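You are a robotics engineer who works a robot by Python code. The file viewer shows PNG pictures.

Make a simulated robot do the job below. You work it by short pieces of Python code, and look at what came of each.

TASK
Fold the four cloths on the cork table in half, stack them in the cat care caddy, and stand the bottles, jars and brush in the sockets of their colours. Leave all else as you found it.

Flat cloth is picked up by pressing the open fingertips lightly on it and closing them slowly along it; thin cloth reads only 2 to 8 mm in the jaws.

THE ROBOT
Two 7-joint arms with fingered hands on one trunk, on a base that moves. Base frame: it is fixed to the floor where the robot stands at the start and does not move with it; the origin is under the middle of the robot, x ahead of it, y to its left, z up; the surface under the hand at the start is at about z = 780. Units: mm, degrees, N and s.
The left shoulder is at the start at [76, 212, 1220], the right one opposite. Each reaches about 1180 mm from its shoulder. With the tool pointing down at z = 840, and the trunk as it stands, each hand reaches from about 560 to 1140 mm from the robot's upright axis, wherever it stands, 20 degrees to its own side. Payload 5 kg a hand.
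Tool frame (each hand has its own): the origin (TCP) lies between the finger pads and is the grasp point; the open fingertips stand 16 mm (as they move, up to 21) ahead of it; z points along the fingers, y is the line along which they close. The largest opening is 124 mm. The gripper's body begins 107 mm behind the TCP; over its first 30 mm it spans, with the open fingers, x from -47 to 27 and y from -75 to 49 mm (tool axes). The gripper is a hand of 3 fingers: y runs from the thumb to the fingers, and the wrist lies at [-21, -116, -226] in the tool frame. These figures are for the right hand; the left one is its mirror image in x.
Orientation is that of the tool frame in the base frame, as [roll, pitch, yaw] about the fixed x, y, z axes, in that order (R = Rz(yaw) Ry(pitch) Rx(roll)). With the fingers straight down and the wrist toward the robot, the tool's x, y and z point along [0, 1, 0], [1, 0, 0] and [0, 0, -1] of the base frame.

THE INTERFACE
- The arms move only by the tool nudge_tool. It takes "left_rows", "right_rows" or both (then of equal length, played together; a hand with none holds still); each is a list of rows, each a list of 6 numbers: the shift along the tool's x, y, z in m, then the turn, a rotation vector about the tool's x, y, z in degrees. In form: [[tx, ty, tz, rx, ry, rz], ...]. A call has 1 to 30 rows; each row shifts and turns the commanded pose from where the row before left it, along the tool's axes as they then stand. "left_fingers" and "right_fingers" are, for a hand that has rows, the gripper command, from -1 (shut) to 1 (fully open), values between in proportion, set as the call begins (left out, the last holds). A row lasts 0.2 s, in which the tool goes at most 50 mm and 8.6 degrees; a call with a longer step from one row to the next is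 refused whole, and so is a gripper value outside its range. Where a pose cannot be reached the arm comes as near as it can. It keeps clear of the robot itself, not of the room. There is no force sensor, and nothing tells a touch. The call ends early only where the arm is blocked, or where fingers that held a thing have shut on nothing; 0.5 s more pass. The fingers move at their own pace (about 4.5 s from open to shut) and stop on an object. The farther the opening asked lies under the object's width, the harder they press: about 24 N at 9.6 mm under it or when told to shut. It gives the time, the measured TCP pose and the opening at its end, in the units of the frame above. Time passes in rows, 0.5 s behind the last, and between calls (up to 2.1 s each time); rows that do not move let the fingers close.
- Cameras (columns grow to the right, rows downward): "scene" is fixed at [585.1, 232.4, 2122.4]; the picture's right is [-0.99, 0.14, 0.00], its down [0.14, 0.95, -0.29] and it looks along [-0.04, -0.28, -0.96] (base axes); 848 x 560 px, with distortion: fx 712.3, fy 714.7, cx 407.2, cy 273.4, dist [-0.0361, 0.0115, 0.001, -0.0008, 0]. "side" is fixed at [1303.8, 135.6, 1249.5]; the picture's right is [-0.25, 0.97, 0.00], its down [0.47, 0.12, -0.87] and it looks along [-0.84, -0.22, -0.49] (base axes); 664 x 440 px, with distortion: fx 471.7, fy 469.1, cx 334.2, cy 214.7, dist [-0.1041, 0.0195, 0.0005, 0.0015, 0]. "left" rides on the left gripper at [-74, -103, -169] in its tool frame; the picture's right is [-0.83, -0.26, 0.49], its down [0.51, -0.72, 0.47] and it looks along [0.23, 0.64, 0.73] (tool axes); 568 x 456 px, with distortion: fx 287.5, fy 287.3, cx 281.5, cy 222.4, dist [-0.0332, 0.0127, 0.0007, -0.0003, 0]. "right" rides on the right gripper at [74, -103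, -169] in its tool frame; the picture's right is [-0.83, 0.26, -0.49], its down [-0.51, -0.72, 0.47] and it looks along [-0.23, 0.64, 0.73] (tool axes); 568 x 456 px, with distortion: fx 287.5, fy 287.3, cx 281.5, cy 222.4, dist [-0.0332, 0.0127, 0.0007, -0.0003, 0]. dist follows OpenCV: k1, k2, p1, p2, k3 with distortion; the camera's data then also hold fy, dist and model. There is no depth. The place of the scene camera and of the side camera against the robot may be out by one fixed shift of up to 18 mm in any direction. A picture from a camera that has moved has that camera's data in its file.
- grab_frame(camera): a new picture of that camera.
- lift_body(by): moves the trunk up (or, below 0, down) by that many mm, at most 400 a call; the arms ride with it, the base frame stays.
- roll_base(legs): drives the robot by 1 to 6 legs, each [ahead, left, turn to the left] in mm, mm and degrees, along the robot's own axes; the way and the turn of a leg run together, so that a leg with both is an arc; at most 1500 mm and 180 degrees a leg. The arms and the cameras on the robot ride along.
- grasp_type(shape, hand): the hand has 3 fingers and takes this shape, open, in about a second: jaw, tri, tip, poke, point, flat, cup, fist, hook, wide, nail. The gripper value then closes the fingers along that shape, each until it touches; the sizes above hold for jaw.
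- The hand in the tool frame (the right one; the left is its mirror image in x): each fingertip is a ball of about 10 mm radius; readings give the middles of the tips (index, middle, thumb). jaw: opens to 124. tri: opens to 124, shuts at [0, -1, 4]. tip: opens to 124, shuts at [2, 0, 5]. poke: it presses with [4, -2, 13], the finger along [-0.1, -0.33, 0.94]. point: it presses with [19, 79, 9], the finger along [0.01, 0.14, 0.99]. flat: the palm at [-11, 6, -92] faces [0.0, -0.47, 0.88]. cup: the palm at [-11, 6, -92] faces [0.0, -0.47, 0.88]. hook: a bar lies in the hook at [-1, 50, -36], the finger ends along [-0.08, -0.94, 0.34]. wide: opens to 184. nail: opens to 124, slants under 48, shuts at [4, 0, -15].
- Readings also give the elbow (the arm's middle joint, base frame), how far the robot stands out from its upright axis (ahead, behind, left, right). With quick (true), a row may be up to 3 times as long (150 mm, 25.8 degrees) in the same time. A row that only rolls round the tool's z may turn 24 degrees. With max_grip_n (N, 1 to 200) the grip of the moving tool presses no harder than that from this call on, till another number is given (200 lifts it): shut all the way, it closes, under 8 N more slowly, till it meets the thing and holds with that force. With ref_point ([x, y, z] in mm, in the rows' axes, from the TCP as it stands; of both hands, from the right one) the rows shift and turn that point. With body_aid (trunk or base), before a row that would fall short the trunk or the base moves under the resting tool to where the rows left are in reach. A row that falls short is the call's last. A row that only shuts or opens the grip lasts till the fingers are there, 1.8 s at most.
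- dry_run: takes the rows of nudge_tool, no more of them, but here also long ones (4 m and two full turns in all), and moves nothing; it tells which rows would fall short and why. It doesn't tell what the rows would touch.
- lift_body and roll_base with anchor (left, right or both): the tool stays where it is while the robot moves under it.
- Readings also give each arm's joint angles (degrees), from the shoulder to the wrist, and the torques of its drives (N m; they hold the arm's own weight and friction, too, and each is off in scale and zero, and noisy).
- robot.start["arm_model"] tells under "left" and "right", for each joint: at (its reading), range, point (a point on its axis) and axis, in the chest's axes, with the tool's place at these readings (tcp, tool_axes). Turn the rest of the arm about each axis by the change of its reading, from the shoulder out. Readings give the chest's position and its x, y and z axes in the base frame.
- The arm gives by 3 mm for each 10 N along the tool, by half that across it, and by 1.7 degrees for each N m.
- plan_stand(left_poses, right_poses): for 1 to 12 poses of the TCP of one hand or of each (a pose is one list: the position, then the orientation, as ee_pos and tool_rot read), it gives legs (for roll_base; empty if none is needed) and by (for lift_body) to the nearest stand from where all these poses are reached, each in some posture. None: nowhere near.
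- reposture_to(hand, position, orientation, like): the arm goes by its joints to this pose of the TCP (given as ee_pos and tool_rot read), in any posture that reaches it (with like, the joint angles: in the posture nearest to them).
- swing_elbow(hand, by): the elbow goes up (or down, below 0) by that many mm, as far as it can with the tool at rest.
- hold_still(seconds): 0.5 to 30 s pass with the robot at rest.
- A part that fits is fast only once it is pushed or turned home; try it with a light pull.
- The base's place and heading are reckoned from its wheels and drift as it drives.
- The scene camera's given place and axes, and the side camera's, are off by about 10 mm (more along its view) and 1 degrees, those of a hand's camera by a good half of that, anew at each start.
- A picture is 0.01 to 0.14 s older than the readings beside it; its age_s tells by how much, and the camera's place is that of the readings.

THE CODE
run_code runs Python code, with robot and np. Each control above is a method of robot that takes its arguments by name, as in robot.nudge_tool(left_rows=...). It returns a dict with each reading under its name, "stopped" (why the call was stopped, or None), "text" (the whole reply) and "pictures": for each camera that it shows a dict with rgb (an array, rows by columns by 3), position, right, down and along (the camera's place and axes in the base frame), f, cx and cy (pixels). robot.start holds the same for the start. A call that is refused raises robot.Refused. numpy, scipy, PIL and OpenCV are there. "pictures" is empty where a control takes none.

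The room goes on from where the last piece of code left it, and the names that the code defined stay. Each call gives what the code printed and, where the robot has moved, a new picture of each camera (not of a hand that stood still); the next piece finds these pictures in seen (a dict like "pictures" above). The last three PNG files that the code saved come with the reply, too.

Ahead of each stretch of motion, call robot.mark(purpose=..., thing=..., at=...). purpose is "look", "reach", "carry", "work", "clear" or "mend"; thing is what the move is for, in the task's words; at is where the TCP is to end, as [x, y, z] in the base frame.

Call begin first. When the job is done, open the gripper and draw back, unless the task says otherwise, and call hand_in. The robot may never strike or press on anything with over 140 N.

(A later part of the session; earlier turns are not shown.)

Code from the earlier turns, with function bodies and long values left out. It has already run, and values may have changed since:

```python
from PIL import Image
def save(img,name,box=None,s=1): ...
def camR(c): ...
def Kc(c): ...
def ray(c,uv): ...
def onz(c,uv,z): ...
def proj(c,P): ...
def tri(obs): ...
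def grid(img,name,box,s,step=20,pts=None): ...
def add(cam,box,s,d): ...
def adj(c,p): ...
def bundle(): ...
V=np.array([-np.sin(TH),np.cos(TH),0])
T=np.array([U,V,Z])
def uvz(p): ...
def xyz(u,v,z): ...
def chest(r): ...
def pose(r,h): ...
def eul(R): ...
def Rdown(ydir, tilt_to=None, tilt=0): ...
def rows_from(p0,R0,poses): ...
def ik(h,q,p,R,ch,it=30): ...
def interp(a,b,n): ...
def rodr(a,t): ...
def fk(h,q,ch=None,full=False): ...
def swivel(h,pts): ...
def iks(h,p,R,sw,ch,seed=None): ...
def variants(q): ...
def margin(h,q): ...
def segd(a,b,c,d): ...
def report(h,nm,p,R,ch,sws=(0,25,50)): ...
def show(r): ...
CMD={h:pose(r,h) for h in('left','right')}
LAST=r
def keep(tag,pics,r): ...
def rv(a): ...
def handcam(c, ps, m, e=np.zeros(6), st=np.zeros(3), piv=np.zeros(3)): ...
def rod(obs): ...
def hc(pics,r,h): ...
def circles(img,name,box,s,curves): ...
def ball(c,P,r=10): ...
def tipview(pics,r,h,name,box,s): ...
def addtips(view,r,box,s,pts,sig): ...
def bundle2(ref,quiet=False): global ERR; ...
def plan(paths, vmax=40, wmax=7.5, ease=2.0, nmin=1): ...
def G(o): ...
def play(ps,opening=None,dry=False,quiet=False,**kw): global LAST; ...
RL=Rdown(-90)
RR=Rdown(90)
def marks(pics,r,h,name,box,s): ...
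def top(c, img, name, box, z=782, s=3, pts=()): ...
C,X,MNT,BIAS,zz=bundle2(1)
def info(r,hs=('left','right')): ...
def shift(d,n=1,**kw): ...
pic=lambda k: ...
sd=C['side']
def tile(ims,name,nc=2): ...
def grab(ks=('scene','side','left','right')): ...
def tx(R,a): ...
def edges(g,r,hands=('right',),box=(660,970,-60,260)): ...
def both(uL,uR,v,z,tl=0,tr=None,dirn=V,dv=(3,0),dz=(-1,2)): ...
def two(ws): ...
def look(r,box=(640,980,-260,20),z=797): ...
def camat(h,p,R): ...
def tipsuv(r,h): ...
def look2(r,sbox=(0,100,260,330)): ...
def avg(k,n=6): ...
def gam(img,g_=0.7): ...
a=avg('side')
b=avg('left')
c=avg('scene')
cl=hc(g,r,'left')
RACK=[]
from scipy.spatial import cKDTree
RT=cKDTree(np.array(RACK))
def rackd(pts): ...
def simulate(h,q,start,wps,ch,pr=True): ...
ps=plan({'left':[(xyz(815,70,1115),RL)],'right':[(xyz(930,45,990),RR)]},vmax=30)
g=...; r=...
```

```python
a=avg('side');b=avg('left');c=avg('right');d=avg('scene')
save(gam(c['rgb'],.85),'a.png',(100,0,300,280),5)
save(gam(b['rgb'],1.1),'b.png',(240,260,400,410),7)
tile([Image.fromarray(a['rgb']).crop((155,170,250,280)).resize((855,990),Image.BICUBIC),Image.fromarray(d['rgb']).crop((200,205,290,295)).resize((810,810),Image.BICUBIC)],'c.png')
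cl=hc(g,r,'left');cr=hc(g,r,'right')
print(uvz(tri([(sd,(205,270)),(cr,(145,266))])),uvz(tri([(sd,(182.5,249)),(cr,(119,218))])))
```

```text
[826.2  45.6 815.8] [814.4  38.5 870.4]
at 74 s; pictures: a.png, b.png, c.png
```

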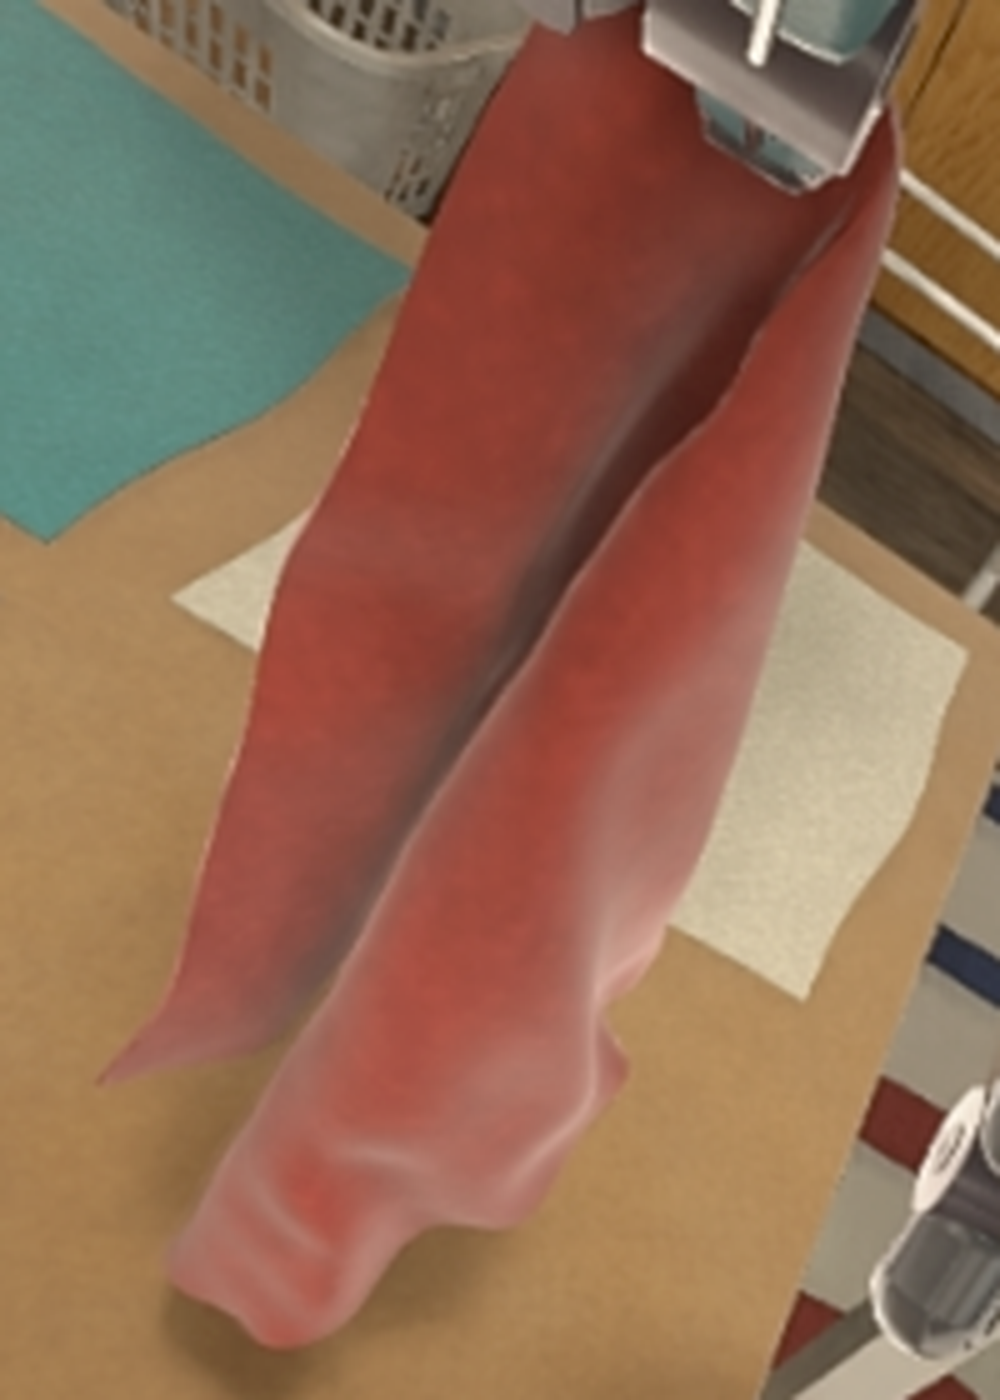

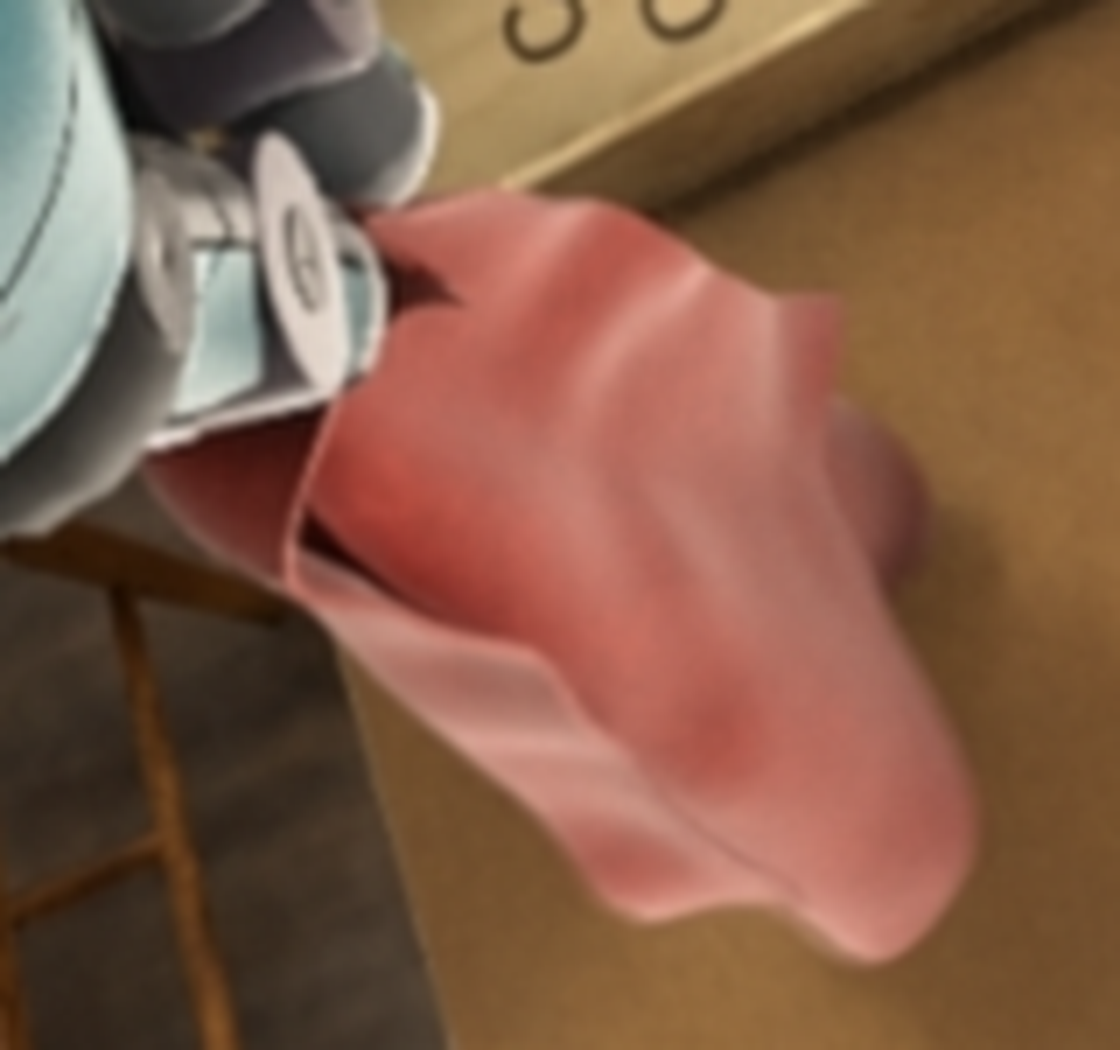

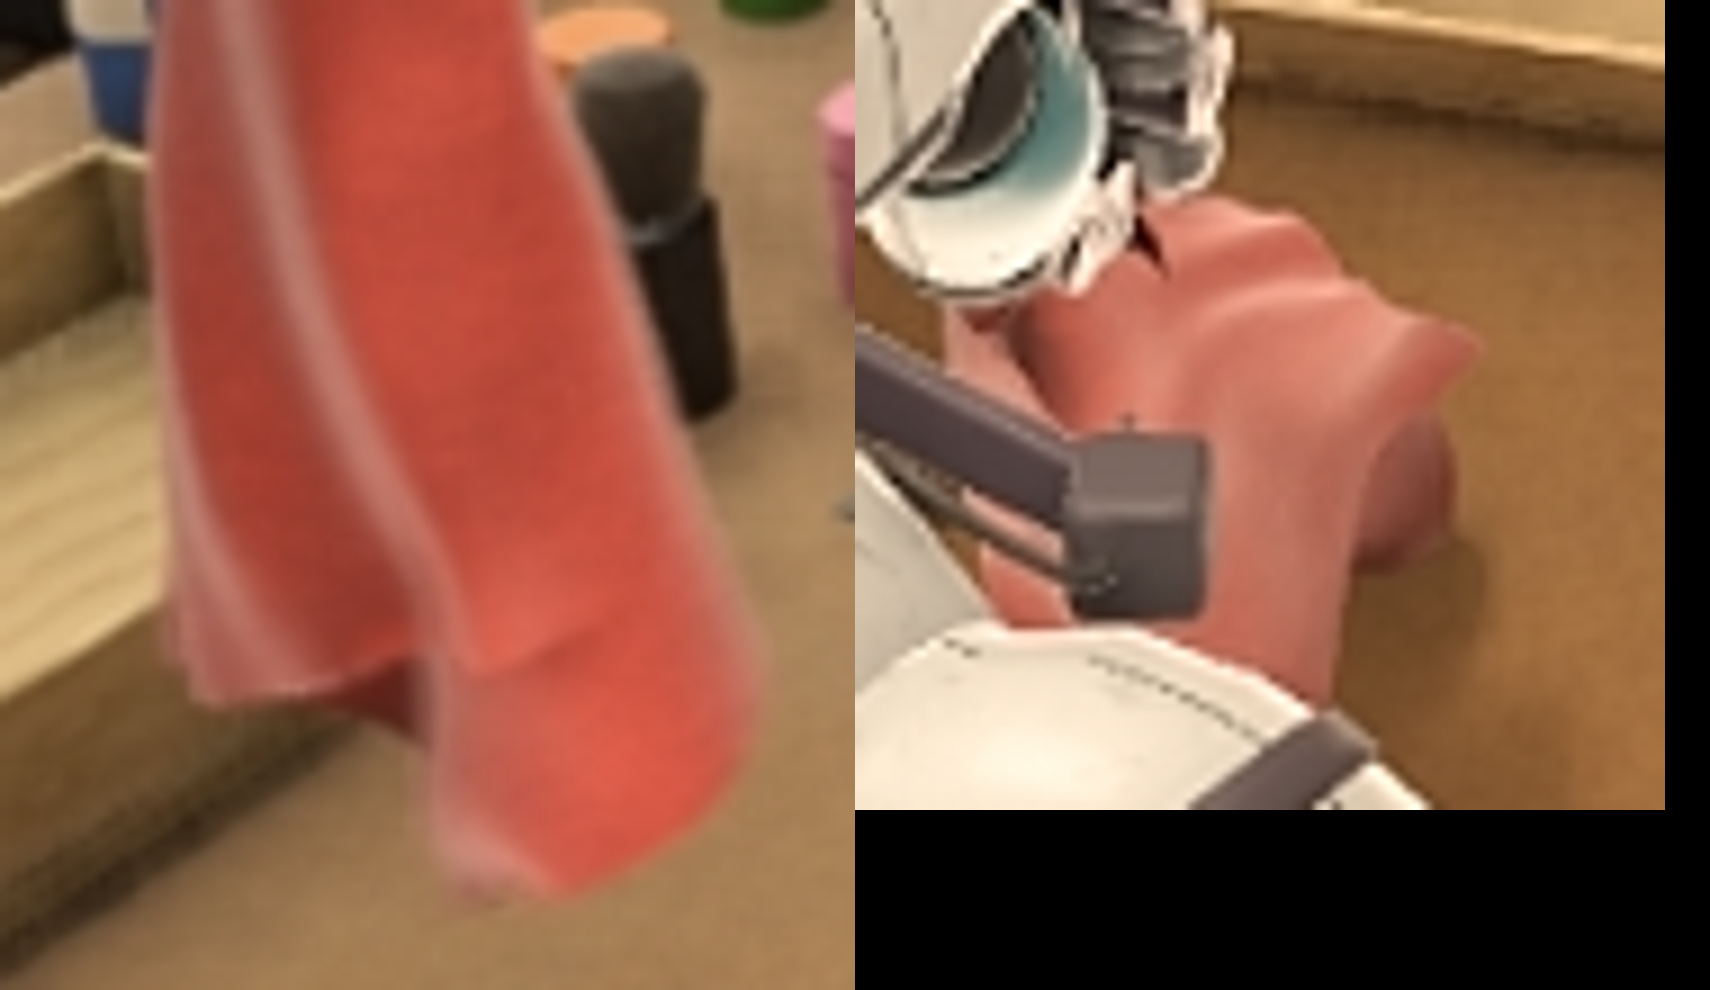

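```python
def stand(du,dv,dth):
    cp,cR=chest(LAST); b=np.r_[LAST['robot x, y, heading'][:2],0]; M=rv([0,0,dth])
    return (M@(cp-b)+b+xyz(du,dv,0),M@cR)
for du,dv,dth in[(10,-170,5),(10,-190,10)]:
    print(du,dv,dth); ch=stand(du,dv,dth)
    for h in('left','right'):
        L=h=='left'; R=RL if L else RR; du=-100 if L else 100
        w=[('anchor',CMD[h]),('hang',(xyz(760 if L else 920,190 if L else -50,1075 if L else 985),R)),('drag',(xyz(730 if L else 920,-40,850),R)),('high',(xyz(810+du,-60,1050),R)),('fold',(xyz(810+du,-90,825),R))]
        for nm,(u,v) in dict(gray=(522,10),teal=(520,290),cream=(808,290)).items():
            w+=[(nm,(xyz(u+du,v,797),R)),('up',(xyz(u+du+(60 if u<600 else 0),v-40,1040),R)),('high',(xyz(810+du,-80,1060),R)),('fold',(xyz(810+du,-90,830),R))]
        q=np.array(LAST[h+'_joint angles'],float)
        c0=chest(LAST)
        for t in np.linspace(0,1,8): q=ik(h,q,*CMD[h],(c0[0]+(ch[0]-c0[0])*t,rv([0,0,dth*t])@c0[1]))[0]
        simulate(h,q,CMD[h],w,ch)
```

```text
10 -170 5
left anchor [115.  15. -69.  69. 113. -91. -61.] err 0.0 elbow [ 436.  322. 1210.] rack 225
left hang [112.  27. -68.  74. 114. -94. -67.] err 0.0 elbow [ 363.  393. 1182.] rack 166
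left drag [ 96.  18. -77.  89.  98. -72. -54.] err 0.0 elbow [ 389.  329. 1053.] rack 175
left high [108.  18. -71.  96. 106. -79. -42.] err 0.0 elbow [ 414.  339. 1152.] rack 229
left fold [ 94.  16. -80.  92.  94. -68. -50.] err 0.0 elbow [ 395.  313. 1037.] rack 233
left gray [ 85.  50. -83. 132.  86. -61. -44.] err 0.0 elbow [ 149.  457. 1041.] rack 237
left up [106.  39. -70. 131. 107. -73. -28.] err 0.0 elbow [ 273.  445. 1146.] rack 172
left high [110.  17. -72.  95. 108. -78. -40.] err 0.0 elbow [ 424.  332. 1167.] rack 167
left fold [ 96.  17. -81.  92.  96. -67. -50.] err 0.0 elbow [ 398.  317. 1049.] rack 234
left teal [ 86.  69. -76. 112. 110. -72. -84.] err 0.0 elbow [  16.  487. 1118.] rack 189
left up [105.  62. -67. 114. 122. -87. -65.] err 0.0 elbow [  88.  498. 1175.] rack 136
left high [113.  17. -75.  95. 110. -75. -41.] err 0.0 elbow [ 422.  336. 1184.] rack 146
left fold [ 99.  17. -85.  92.  98. -64. -50.] err 0.0 elbow [ 402.  322. 1065.] rack 224
left cream [ 98.  35. -78.  70. 111. -81. -89.] err 0.0 elbow [ 290.  419. 1081.] rack 103
left up [112.  36. -74.  80. 118. -91. -72.] err 0.0 elbow [ 299.  437. 1185.] rack 104
left high [114.  18. -77.  95. 111. -74. -42.] err 0.0 elbow [ 421.  339. 1196.] rack 140
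left fold [100.  17. -87.  92. 100. -63. -50.] err 0.0 elbow [ 405.  324. 1077.] rack 217
right anchor [123.  51. -94.  85. 112. -57. -33.] err 0.0 elbow [ 717. -502. 1246.] rack 645
right hang [121.  55. -95.  89. 111. -55. -35.] err 0.0 elbow [ 703. -539. 1231.] rack 648
right drag [111.  53. -97.  86. 110. -46. -39.] err 0.0 elbow [ 709. -519. 1178.] rack 673
right high [126.  57. -93.  91. 113. -60. -32.] err 0.0 elbow [ 697. -551. 1255.] rack 675
right fold [109.  58. -98.  89. 110. -44. -43.] err 0.0 elbow [ 692. -558. 1172.] rack 695
right gray [ 108.   53. -105.  124.   58.  -39.   20.] err 0.0 elbow [ 704. -525. 1154.] rack 618
right up [129.  62. -97. 125.  95. -52.   2.] err 0.0 elbow [ 677. -588. 1266.] rack 621
right high [126.  59. -93.  92. 113. -61. -33.] err 0.0 elbow [ 690. -566. 1257.] rack 662
right fold [110.  58. -98.  89. 110. -44. -43.] err 0.0 elbow [ 692. -559. 1174.] rack 713
right teal [ 111.   19. -105.   94.   66.  -38.   25.] err 0.0 elbow [ 724. -241. 1155.] rack 338
right up [127.  27. -96.  98.  91. -50.  12.] err 0.0 elbow [ 735. -307. 1286.] rack 341
right high [124.  59. -90.  92. 112. -62. -32.] err 0.0 elbow [ 690. -566. 1249.] rack 405
right fold [108.  58. -95.  89. 109. -45. -42.] err 0.0 elbow [ 690. -561. 1167.] rack 713
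right cream [107.  13. -94.  47. 108. -46. -38.] err 0.0 elbow [ 704. -194. 1122.] rack 346
right up [123.  22. -93.  62. 110. -57. -26.] err 0.0 elbow [ 732. -262. 1256.] rack 349
right high [125.  59. -92.  92. 113. -62. -33.] err 0.0 elbow [ 690. -566. 1253.] rack 412
right fold [109.  58. -97.  89. 110. -45. -42.] err 0.0 elbow [ 691. -560. 1171.] rack 713
10 -190 10
left anchor [117.   8. -69.  62. 113. -93. -65.] err 0.0 elbow [ 423.  289. 1218.] rack 254
left hang [113.  20. -69.  68. 114. -95. -71.] err 0.0 elbow [ 356.  360. 1190.] rack 183
left drag [ 97.  13. -78.  85.  99. -73. -58.] err 0.0 elbow [ 372.  304. 1055.] rack 193
left high [109.  13. -71.  92. 107. -81. -46.] err 0.0 elbow [ 394.  316. 1154.] rack 250
left fold [ 95.  12. -80.  88.  96. -70. -54.] err 0.0 elbow [ 376.  290. 1038.] rack 254
left gray [ 86.  46. -83. 128.  89. -64. -48.] err 0.0 elbow [ 123.  432. 1036.] rack 267
left up [106.  35. -70. 128. 109. -74. -32.] err 0.0 elbow [ 245.  425. 1145.] rack 205
left high [111.  12. -73.  92. 109. -79. -44.] err 0.0 elbow [ 403.  310. 1170.] rack 196
left fold [ 97.  12. -82.  89.  98. -68. -53.] err 0.0 elbow [ 379.  294. 1051.] rack 253
left teal [ 89.  62. -77. 107. 110. -76. -86.] err 0.0 elbow [   9.  461. 1102.] rack 191
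left up [107.  56. -69. 110. 122. -89. -67.] err 0.0 elbow [  82.  473. 1173.] rack 144
left high [114.  13. -76.  92. 111. -76. -45.] err 0.0 elbow [ 401.  315. 1190.] rack 158
left fold [100.  12. -86.  89. 101. -66. -54.] err 0.0 elbow [ 383.  299. 1070.] rack 242
left cream [100.  27. -80.  63. 112. -84. -93.] err 0.0 elbow [ 291.  384. 1084.] rack 107
left up [113.  29. -76.  74. 119. -92. -76.] err 0.0 elbow [ 294.  405. 1192.] rack 110
left high [115.  13. -78.  92. 113. -75. -46.] err 0.0 elbow [ 400.  317. 1201.] rack 153
left fold [101.  12. -88.  89. 102. -64. -54.] err 0.0 elbow [ 386.  302. 1081.] rack 236
right anchor [124.  56. -94.  87. 111. -57. -31.] err 0.0 elbow [ 729. -509. 1245.] rack 645
right hang [121.  61. -95.  91. 110. -55. -33.] err 0.0 elbow [ 715. -546. 1232.] rack 648
right drag [112.  58. -98.  88. 109. -44. -38.] err 0.0 elbow [ 722. -525. 1183.] rack 673
right high [126.  62. -94.  93. 111. -60. -30.] err 0.0 elbow [ 709. -558. 1253.] rack 675
right fold [110.  63. -99.  91. 110. -42. -41.] err 0.0 elbow [ 705. -564. 1178.] rack 695
right gray [ 107.   57. -105.  125.   56.  -39.   23.] err 0.0 elbow [ 720. -521. 1156.] rack 618
right up [129.  66. -96. 126.  93. -53.   4.] err 0.0 elbow [ 693. -589. 1260.] rack 621
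right high [127.  64. -93.  94. 112. -61. -31.] err 0.0 elbow [ 701. -573. 1254.] rack 662
right fold [110.  63. -99.  91. 110. -43. -41.] err 0.0 elbow [ 704. -565. 1180.] rack 713
right teal [ 111.   23. -104.   95.   65.  -39.   27.] err 0.0 elbow [ 734. -239. 1153.] rack 338
right up [127.  31. -96.  99.  89. -51.  14.] err 0.0 elbow [ 747. -306. 1283.] rack 341
right high [125.  64. -91.  94. 111. -62. -31.] err 0.0 elbow [ 702. -573. 1248.] rack 405
right fold [109.  63. -97.  91. 109. -44. -40.] err 0.0 elbow [ 703. -566. 1175.] rack 713
right cream [107.  18. -95.  49. 108. -44. -36.] err 0.0 elbow [ 718. -201. 1127.] rack 346
right up [124.  27. -94.  64. 109. -56. -24.] err 0.0 elbow [ 744. -268. 1259.] rack 349
right high [127.  64. -93.  94. 112. -61. -31.] err 0.0 elbow [ 701. -573. 1254.] rack 412
right fold [110.  63. -99.  91. 110. -43. -41.] err 0.0 elbow [ 704. -565. 1180.] rack 713
at 74 s; pictures: none, as the robot has not moved
```

```python
def leg(du,dv,dth):
    d=rv([0,0,-(LAST['robot x, y, heading'][2]+dth/2)])@xyz(du,dv,0); return [float(d[0]),float(d[1]),float(dth)]
robot.mark(purpose='mend',thing='red cloth',at=CMD['left'][0].tolist())
r=robot.roll_base(legs=[leg(10,-175,5)],anchor='both'); LAST=r; show(r)
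CMD={h:pose(r,h) for h in('left','right')}
STAND=2
g=grab(); G3=g;R3=r
marks(g,r,'right','a.png',(0,0,400,456),3)
marks(g,r,'left','b.png',(200,60,568,400),3.6)
```

```text
t 78.6 stopped None base [30.6, -225.8, 11.5] chest [87.4, -213.3, 1231.8]
  left [ 813.1   73.1 1114. ] dev [-1.9  3.1 -1. ] [-0.1  0.1 -0.3] open 0.0 q [115, 15, -68, 69, 113, -91, -61] elb [ 431.  321. 1209.]
  right [ 928.5   -5.2 1018.3] dev [-1.5  4.8 -1.7] [ 0.   0.1 -0.4] open 33.1 q [123, 50, -94, 85, 112, -57, -33] elb [ 719. -498. 1247.]
at 79 s; pictures: scene, right, left, side, a.png, b.png
```

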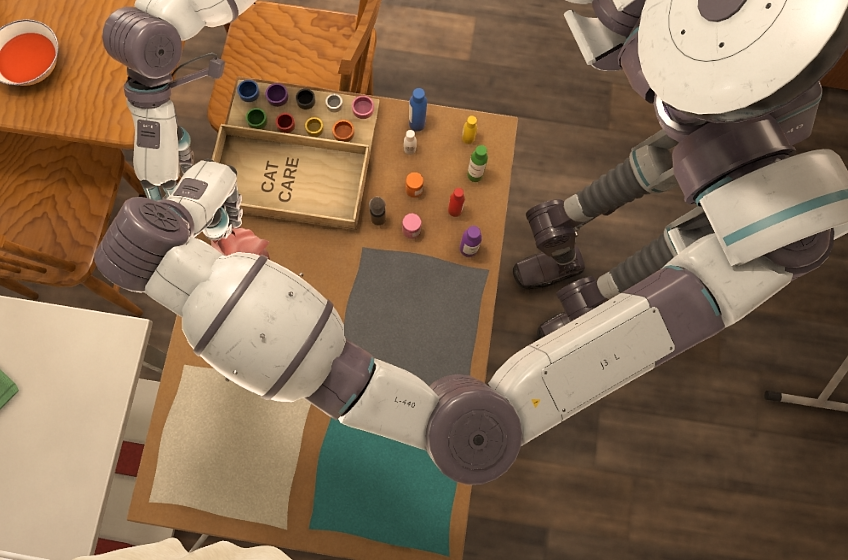

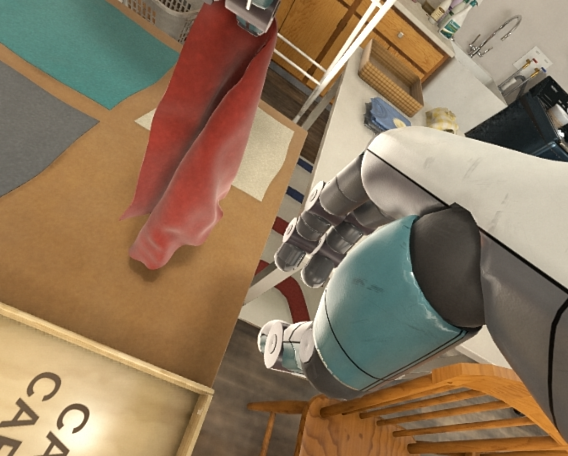

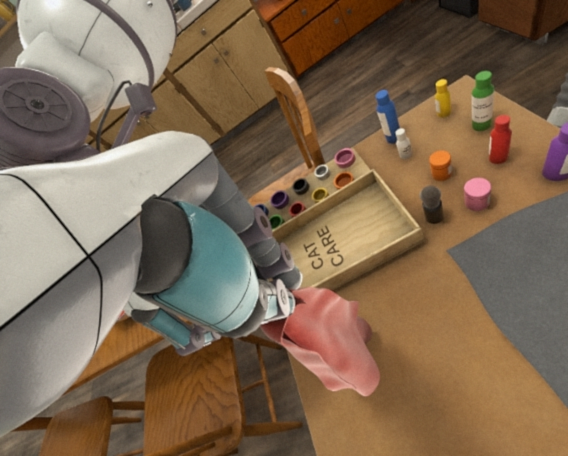

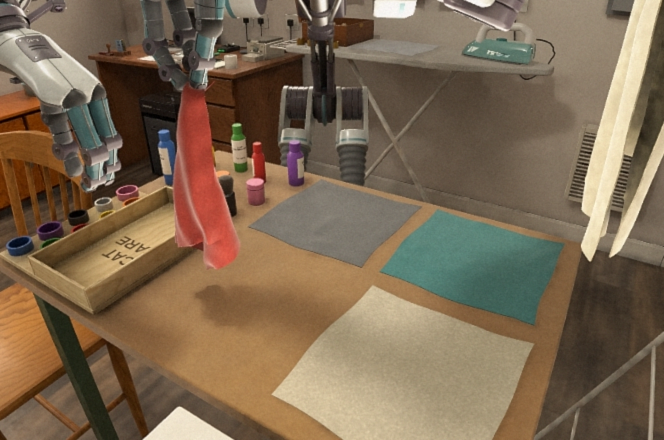

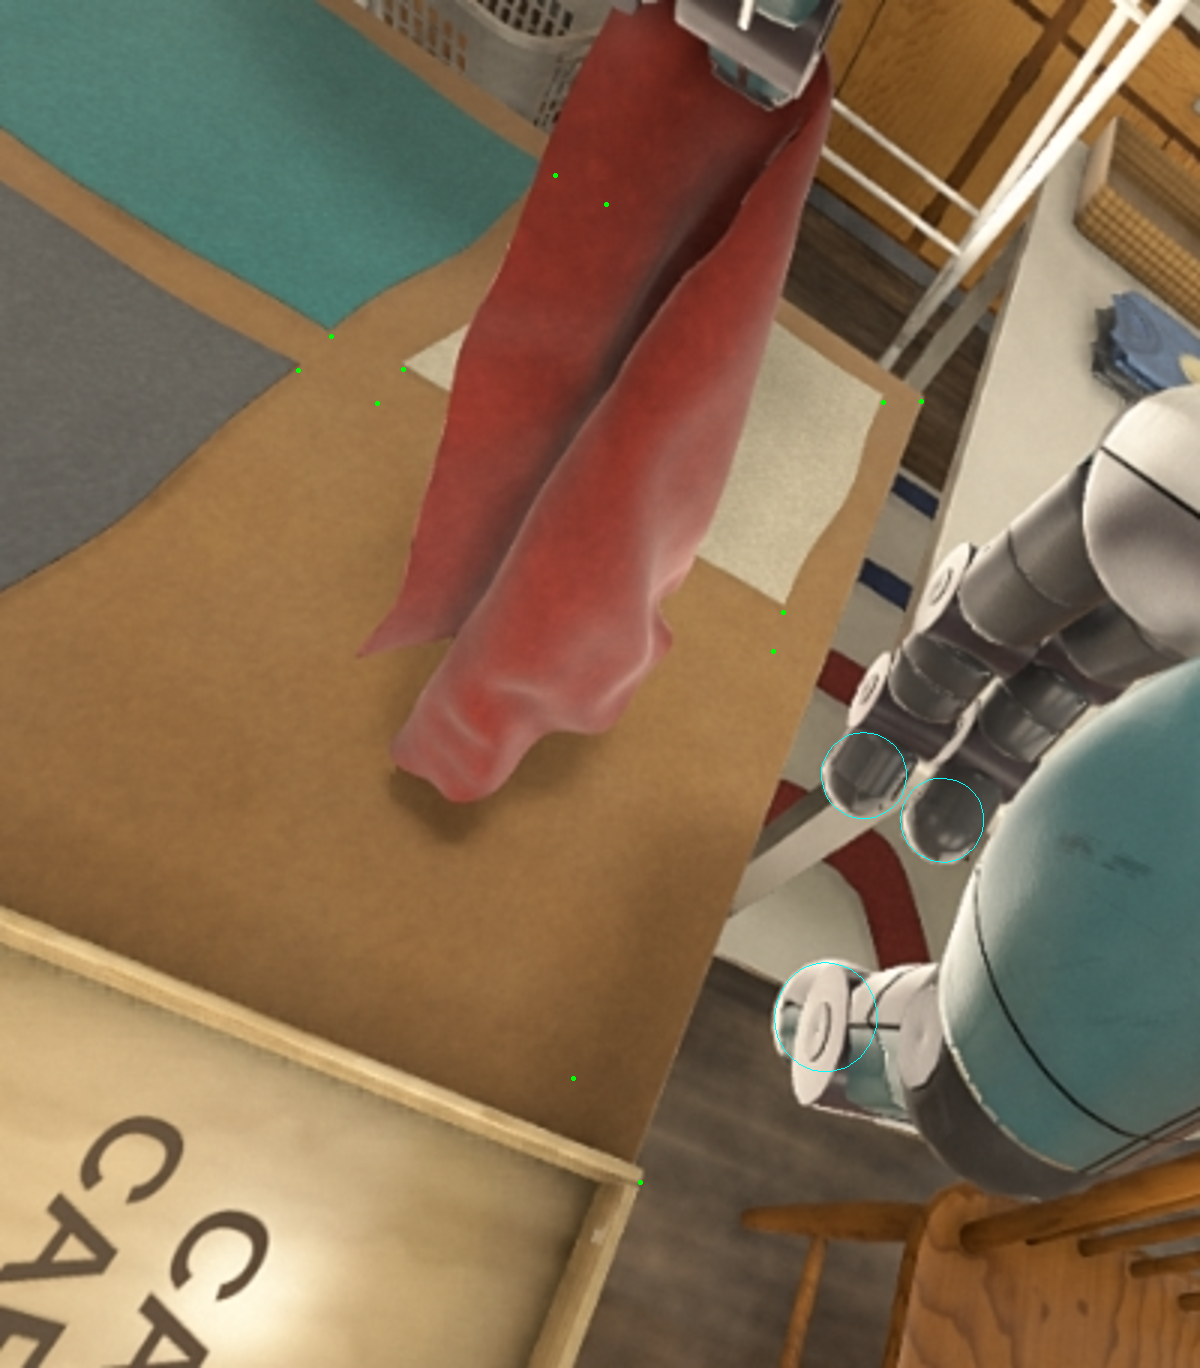

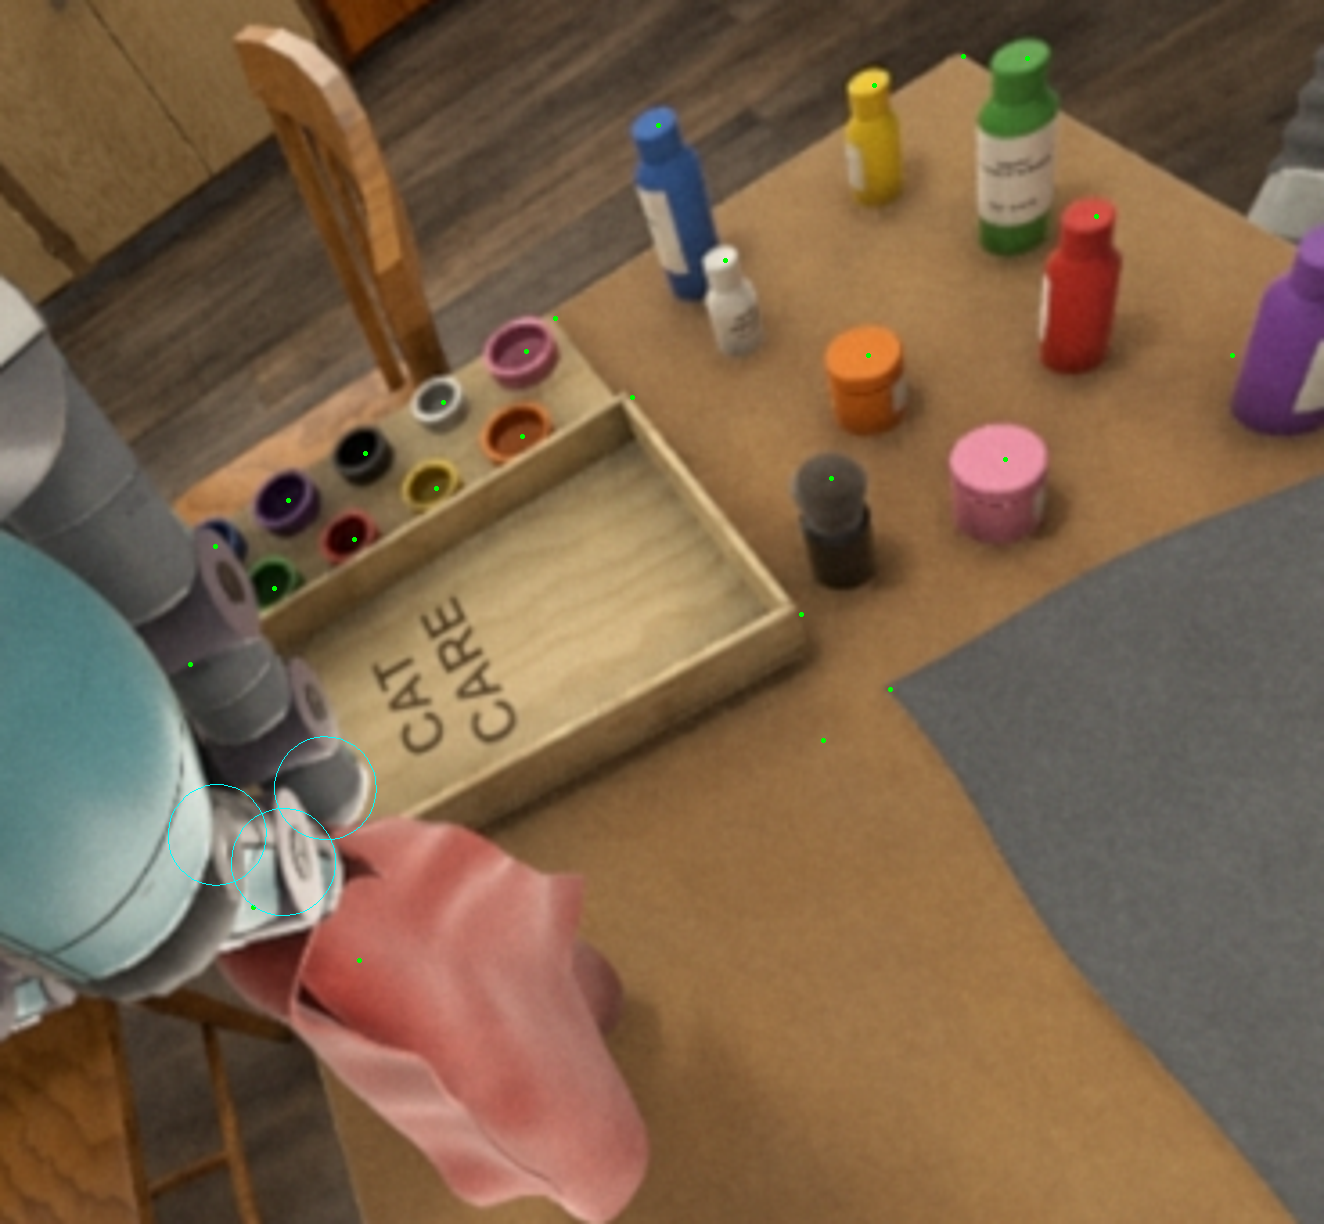

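```python
keep('3',G3,R3)
add('right3',(0,0),3,dict(K_tealFR=(331,330),K_grayFL=(301,363),K_creamNR=(402,361),K_creamFL=(884,397),K_creamFR=(785,605),T_FL=(922,394),rimFL=(642,1172)))
add('left3',(200,60),3.6,dict(s_pink=(521,346),s_white=(437,398),s_black=(362,449),s_purple=(286,496),s_orange=(517,431),rimNR=(628,393),rimNL=(798,610),K_grayFR=(889,688),c_pink=(999,459),c_orange=(865,353),c_red=(1089,216),c_green=(1021,57),c_yellow=(869,83),c_blue=(655,124),c_white=(721,259),T_NR=(956,53)))
# purple cap from the side picture taken with the arm away
add('side',(60,30),4,dict(c_purple=(938,447)))
del X['c_purple']
C,X,MNT,BIAS,zz=bundle2(2); sc=C['scene'];sd=C['side']
for n in X:
    if 'K_red' not in n: print(n,uvz(X[n]))
```

```text
z [780.8 808.8 830. ] rms 0.25 max 0.82 ('scene', 'rimNR') tips [-0.6 -0.2 -1.   0.2 -1.2 -0.3 -0.5 -2.3  0.2 -0.5  0.2 -1.9  0.3  0.8  0.   2.1 -0.3  1.1  0.4 -0.3  1.9 -0.1  0.1  0.5]
mount [[3.61, 3.14, 2.02, 0.17, -0.64, 0.3], [-2.11, 19.44, 15.39, 0.5, -0.12, 0.32]] bias [[-1.3, 1.0, 1.0], [0.9, -1.3, -0.8]] stand [[-0.45, -1.91, 0.44], [-1.18, 0.22, 0.1], [-0.0, -0.0, -0.0]]
left true-told [-2.   0.7  0.9] [0.1, -0.08, -0.06]
right true-told [ 1.6 -1.1  2.7] [-0.29, -0.15, 0.02]
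left1 true-told [-2.3  2.1  1.1] [0.06, -0.0, 0.18]
right1 true-told [ 1.1 -1.3 -1.7] [-0.19, 0.11, -0.15]
left2 true-told [-0.1  0.6  1. ] [-0.18, 0.06, -0.11]
right2 true-told [ 0.5 -2.  -2.5] [0.11, 0.11, 0.06]
left3 true-told [-1.4  1.4  1.8] [0.33, 0.16, -0.02]
right3 true-told [ 0.8 -1.8 -2.1] [-0.16, 0.04, -0.01]
K_creamFL [931.2 505.7 782.1]
K_creamFR [929.  258.9 782.8]
K_creamNL [681.1 511.3 782.1]
K_creamNR [678.8 264.  782.2]
K_grayFL [646.2 225.3 782.6]
K_grayFR [643.4 -20.5 782.3]
K_grayNL [397.3 231.  782. ]
K_grayNR [393.5 -14.6 782.4]
K_tealFL [643.4 503.6 782.2]
K_tealFR [641.7 257.2 782. ]
K_tealNL [393.5 508.3 782.3]
K_tealNR [393.  262.5 781.4]
T_FL [960.3 541.1 781.2]
T_NR [ 377.9 -353.3  780.2]
c_black [624.  -84.3 862.8]
c_blue [ 581.1 -299.8  905.1]
c_green [ 448.4 -207.2  896.1]
c_orange [ 563.3 -155.6  830. ]
c_pink [555.3 -70.7 828.6]
c_purple [439.9 -51.6 881.1]
c_red [ 477.6 -125.7  875.6]
c_white [ 586.6 -241.7  850.8]
c_yellow [ 472.4 -286.8  859.2]
plNR [ 664.9 -334.   792.8]
rimFL [959.1 -48.5 829.7]
rimFR [ 960.1 -209.4  829.6]
rimNL [662.8 -50.5 830.2]
rimNR [ 663.8 -210.5  830.5]
s_black [ 811.8 -305.2  808.5]
s_blue [ 930.7 -304.9  808.9]
s_green [ 900.5 -245.   808.8]
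s_orange [ 722.8 -247.2  808.8]
s_pink [ 692.9 -306.2  808.9]
s_purple [ 871.1 -305.7  808.9]
s_red [ 841.  -245.9  808.7]
s_white [ 753.  -306.5  808.9]
s_yellow [ 782.1 -246.7  808.8]
at 79 s; pictures: none, as the robot has not moved
```

```python
robot.mark(purpose='mend',thing='red cloth',at=xyz(735,10,880).tolist())
ps=plan({'left':[(xyz(745,190,1100),RL),(xyz(738,200,1070),RL),(xyz(738,130,1000),RL),(xyz(738,10,880),RL)]},vmax=25)
if play(ps,dry=True):
    r=play(ps)
    g=grab()
    box=(640,980,-60,280)
    tile([top(sc,g['scene']['rgb'],None,box,s=2),top(sd,g['side']['rgb'],None,box,s=2)]+[top(hc(g,r,h),g[h]['rgb'],None,box,s=2) for h in('left','right')],'b.png')
    save(g['side']['rgb'],'c.png',(110,170,380,400),4); save(g['right']['rgb'],'a.png',(0,50,320,350),3.5)
```

```text
dry 20 every row is in reach
t 83.8 stopped None base [30.6, -225.9, 11.5] chest [87.2, -213.7, 1231.0]
  left [737.5   9.9 879.9] dev [-0.5 -0.1 -0.1] [0.1 0.  0.1] open 0.0 q [98, 21, -75, 87, 102, -76, -58] elb [ 375.  345. 1071.]
  right [ 928.4   -5.7 1018.5] dev [-0.  -0.5  0.2] [0. 0. 0.] open 33.1 q [123, 50, -94, 85, 112, -57, -33] elb [ 719. -499. 1246.]
at 84 s; pictures: scene, left, side, b.png, c.png, a.png
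```

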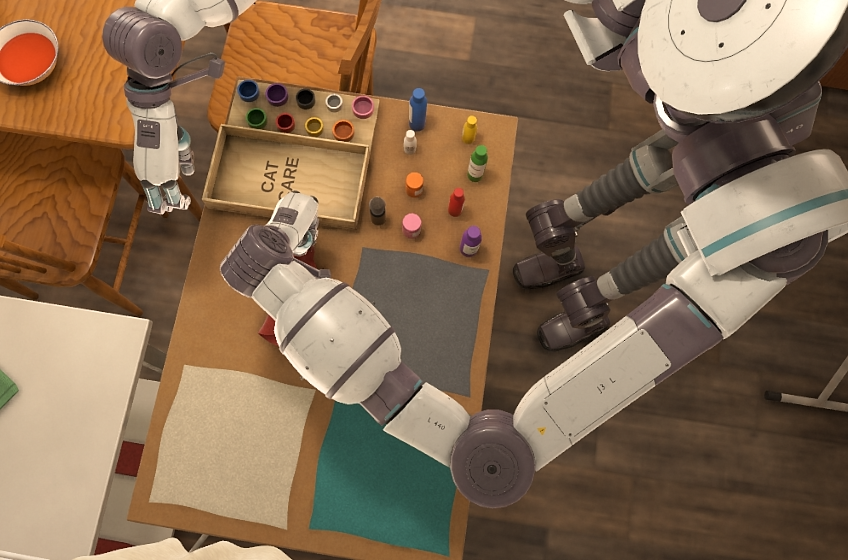

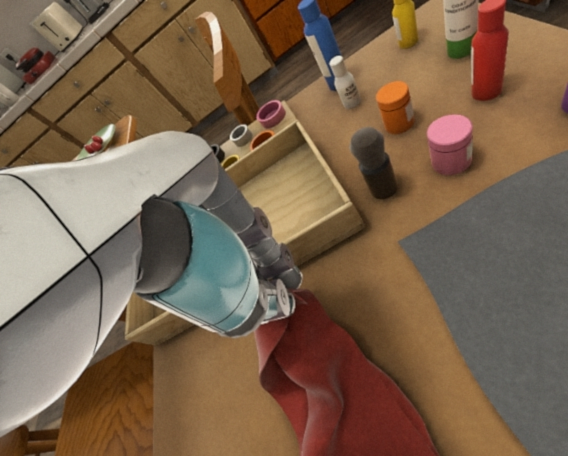

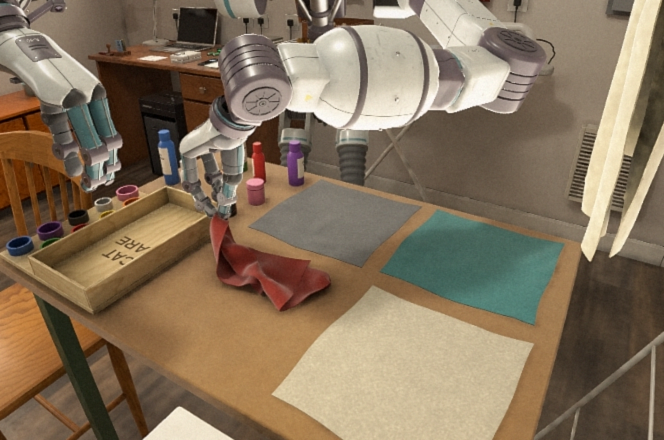

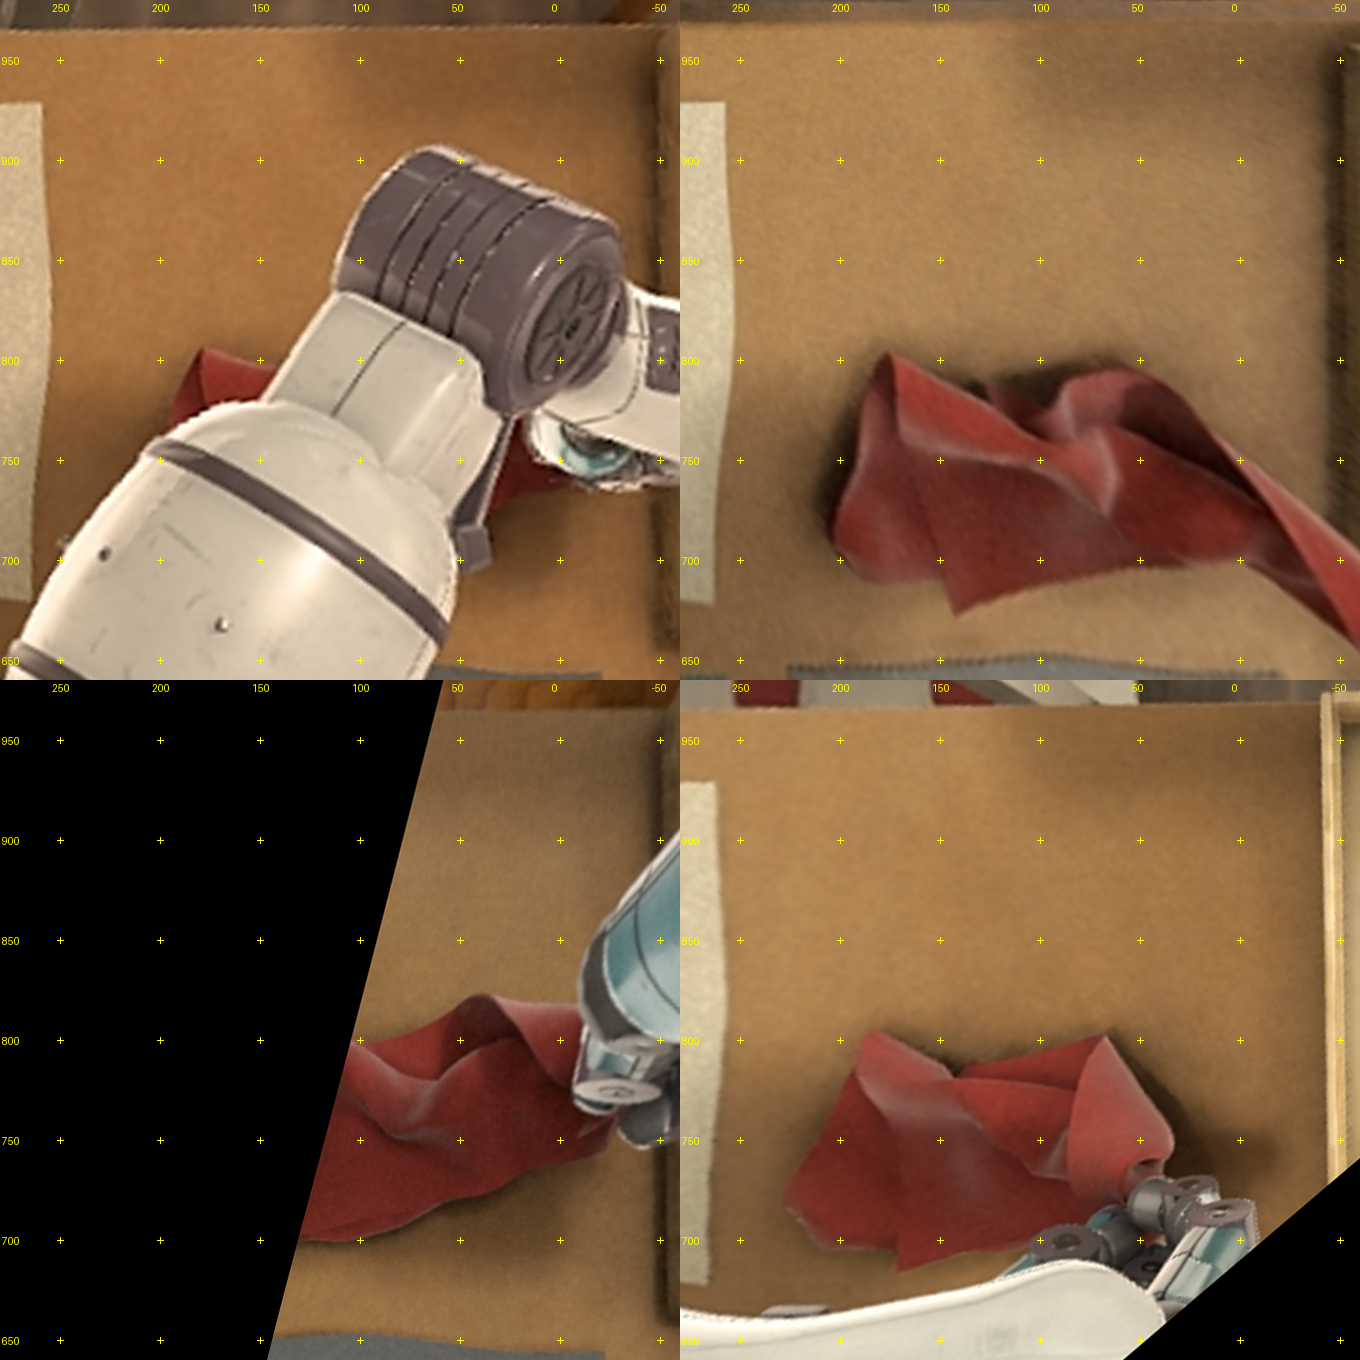

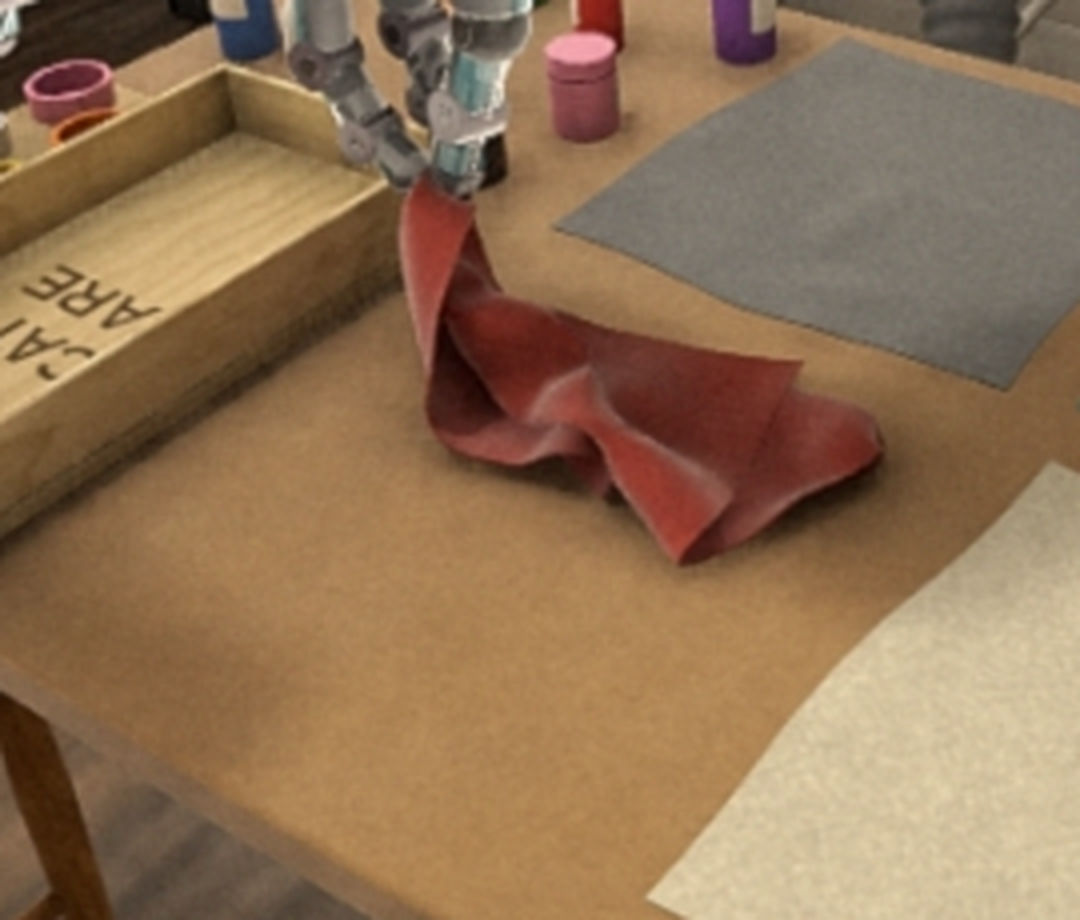

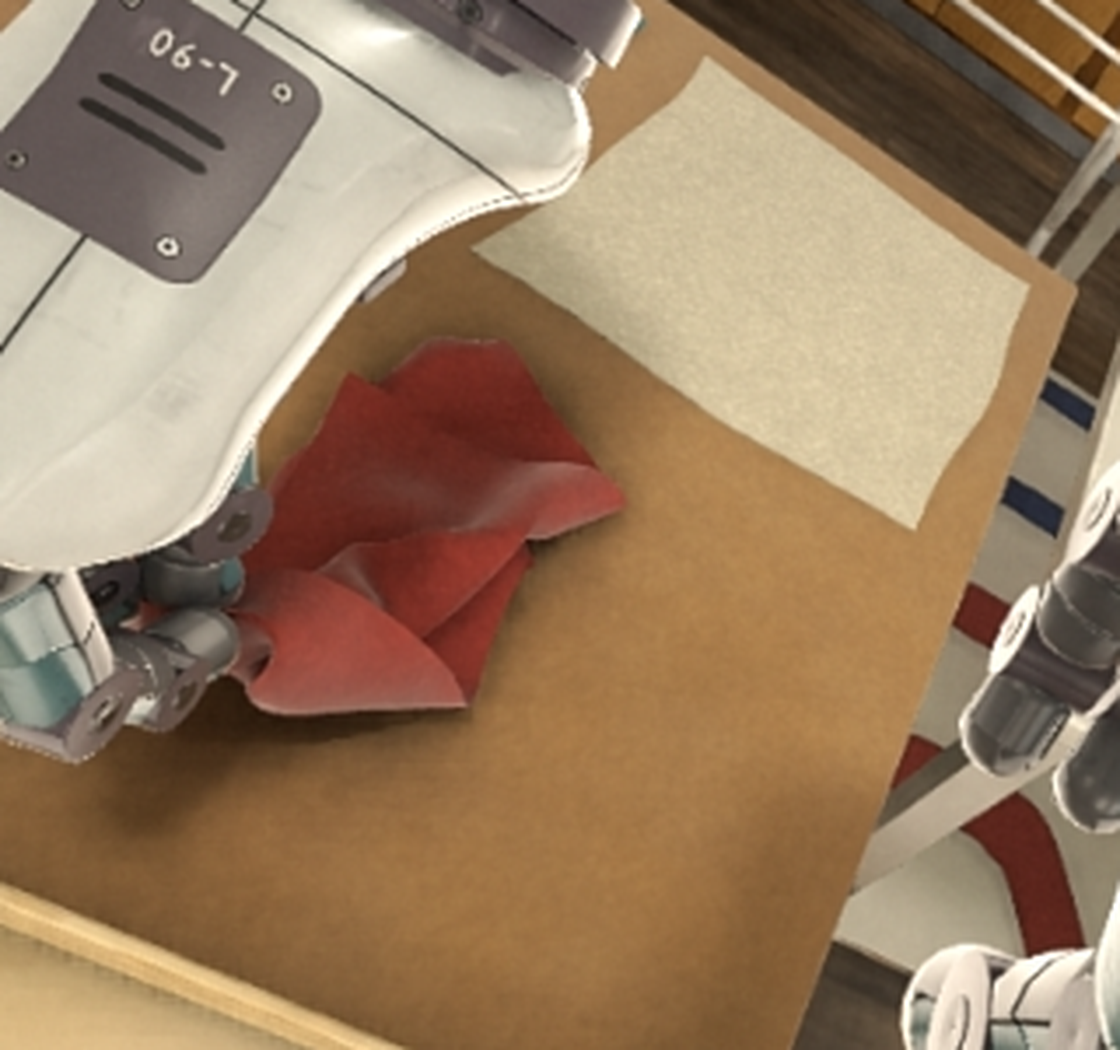

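```python
RS=Rdown(0,V,58)
pL=[(xyz(770,60,1020),RL),(xyz(805,90,1150),RL)]
pR=[(xyz(880,-80,1000),Rdown(45,V,25)),(xyz(800,-90,950),RS)]
simulate('right',LAST['right_joint angles'],CMD['right'],[('a',pR[0]),('b',pR[1]),('in',(xyz(790,70,910),RS)),('str',(xyz(880,0,1060),Rdown(0,V,15))),('lay',(xyz(690,0,830),Rdown(0,V,15)))],chest(LAST))
simulate('left',LAST['left_joint angles'],CMD['left'],[('a',pL[0]),('b',pL[1]),('str',(xyz(880,200,1060),RL)),('lay',(xyz(700,200,815),RL))],chest(LAST))
ps=plan({'left':pL,'right':pR},vmax=28)
if play(ps,dry=True):
    robot.mark(purpose='mend',thing='red cloth',at=xyz(800,-90,950).tolist())
    r=play(ps,opening={'right':44})
    g=grab()
    save(g['right']['rgb'],'a.png',None,2); save(g['left']['rgb'],'b.png',(180,200,450,456),4); save(g['side']['rgb'],'c.png',(60,20,330,320),3.5)
```

```text
right a [ 122.   72. -101.  114.   68.  -27.   45.] err 0.0 elbow [ 632. -663. 1225.] rack 654
right b [ 88.  79. -82. 129.   8. -33. 144.] err 0.0 elbow [ 582. -709. 1161.] rack 780
right in [ 88.  57. -83. 121.   5. -47. 144.] err 0.0 elbow [ 667. -570. 1078.] rack 644
right str [125.  52. -92. 112.  57. -78.  96.] err 0.0 elbow [ 712. -519. 1256.] rack 591
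right lay [ 106.   48. -103.  130.   30.  -85.  125.] err 0.0 elbow [ 716. -487. 1138.] rack 591
left a [108.  20. -70.  81. 109. -85. -59.] err 0.0 elbow [ 396.  350. 1147.] rack 220
left b [118.  16. -67.  68. 114. -94. -61.] err 0.0 elbow [ 427.  326. 1227.] rack 215
left str [117.   8. -71.  37. 111. -99. -85.] err 0.0 elbow [ 465.  273. 1218.] rack 201
left lay [ 94.  33. -72.  81. 105. -80. -77.] err 0.0 elbow [ 287.  404. 1055.] rack 166
dry 17 every row is in reach
t 87.7 stopped None base [30.6, -225.9, 11.5] chest [87.3, -213.7, 1232.2]
  left [ 804.9   89.8 1150.5] dev [-0.1 -0.2  0.5] [-0.  0.  0.] open 0.0 q [117, 16, -67, 68, 114, -94, -61] elb [ 427.  325. 1226.]
  right [799.4 -90.  949.9] dev [-0.6  0.  -0.1] [-0.1  0.1 -0.2] open 42.6 q [90, 79, -84, 129, 7, -33, 145] elb [ 581. -709. 1164.]
at 88 s; pictures: scene, right, left, side, a.png, b.png, c.png
```

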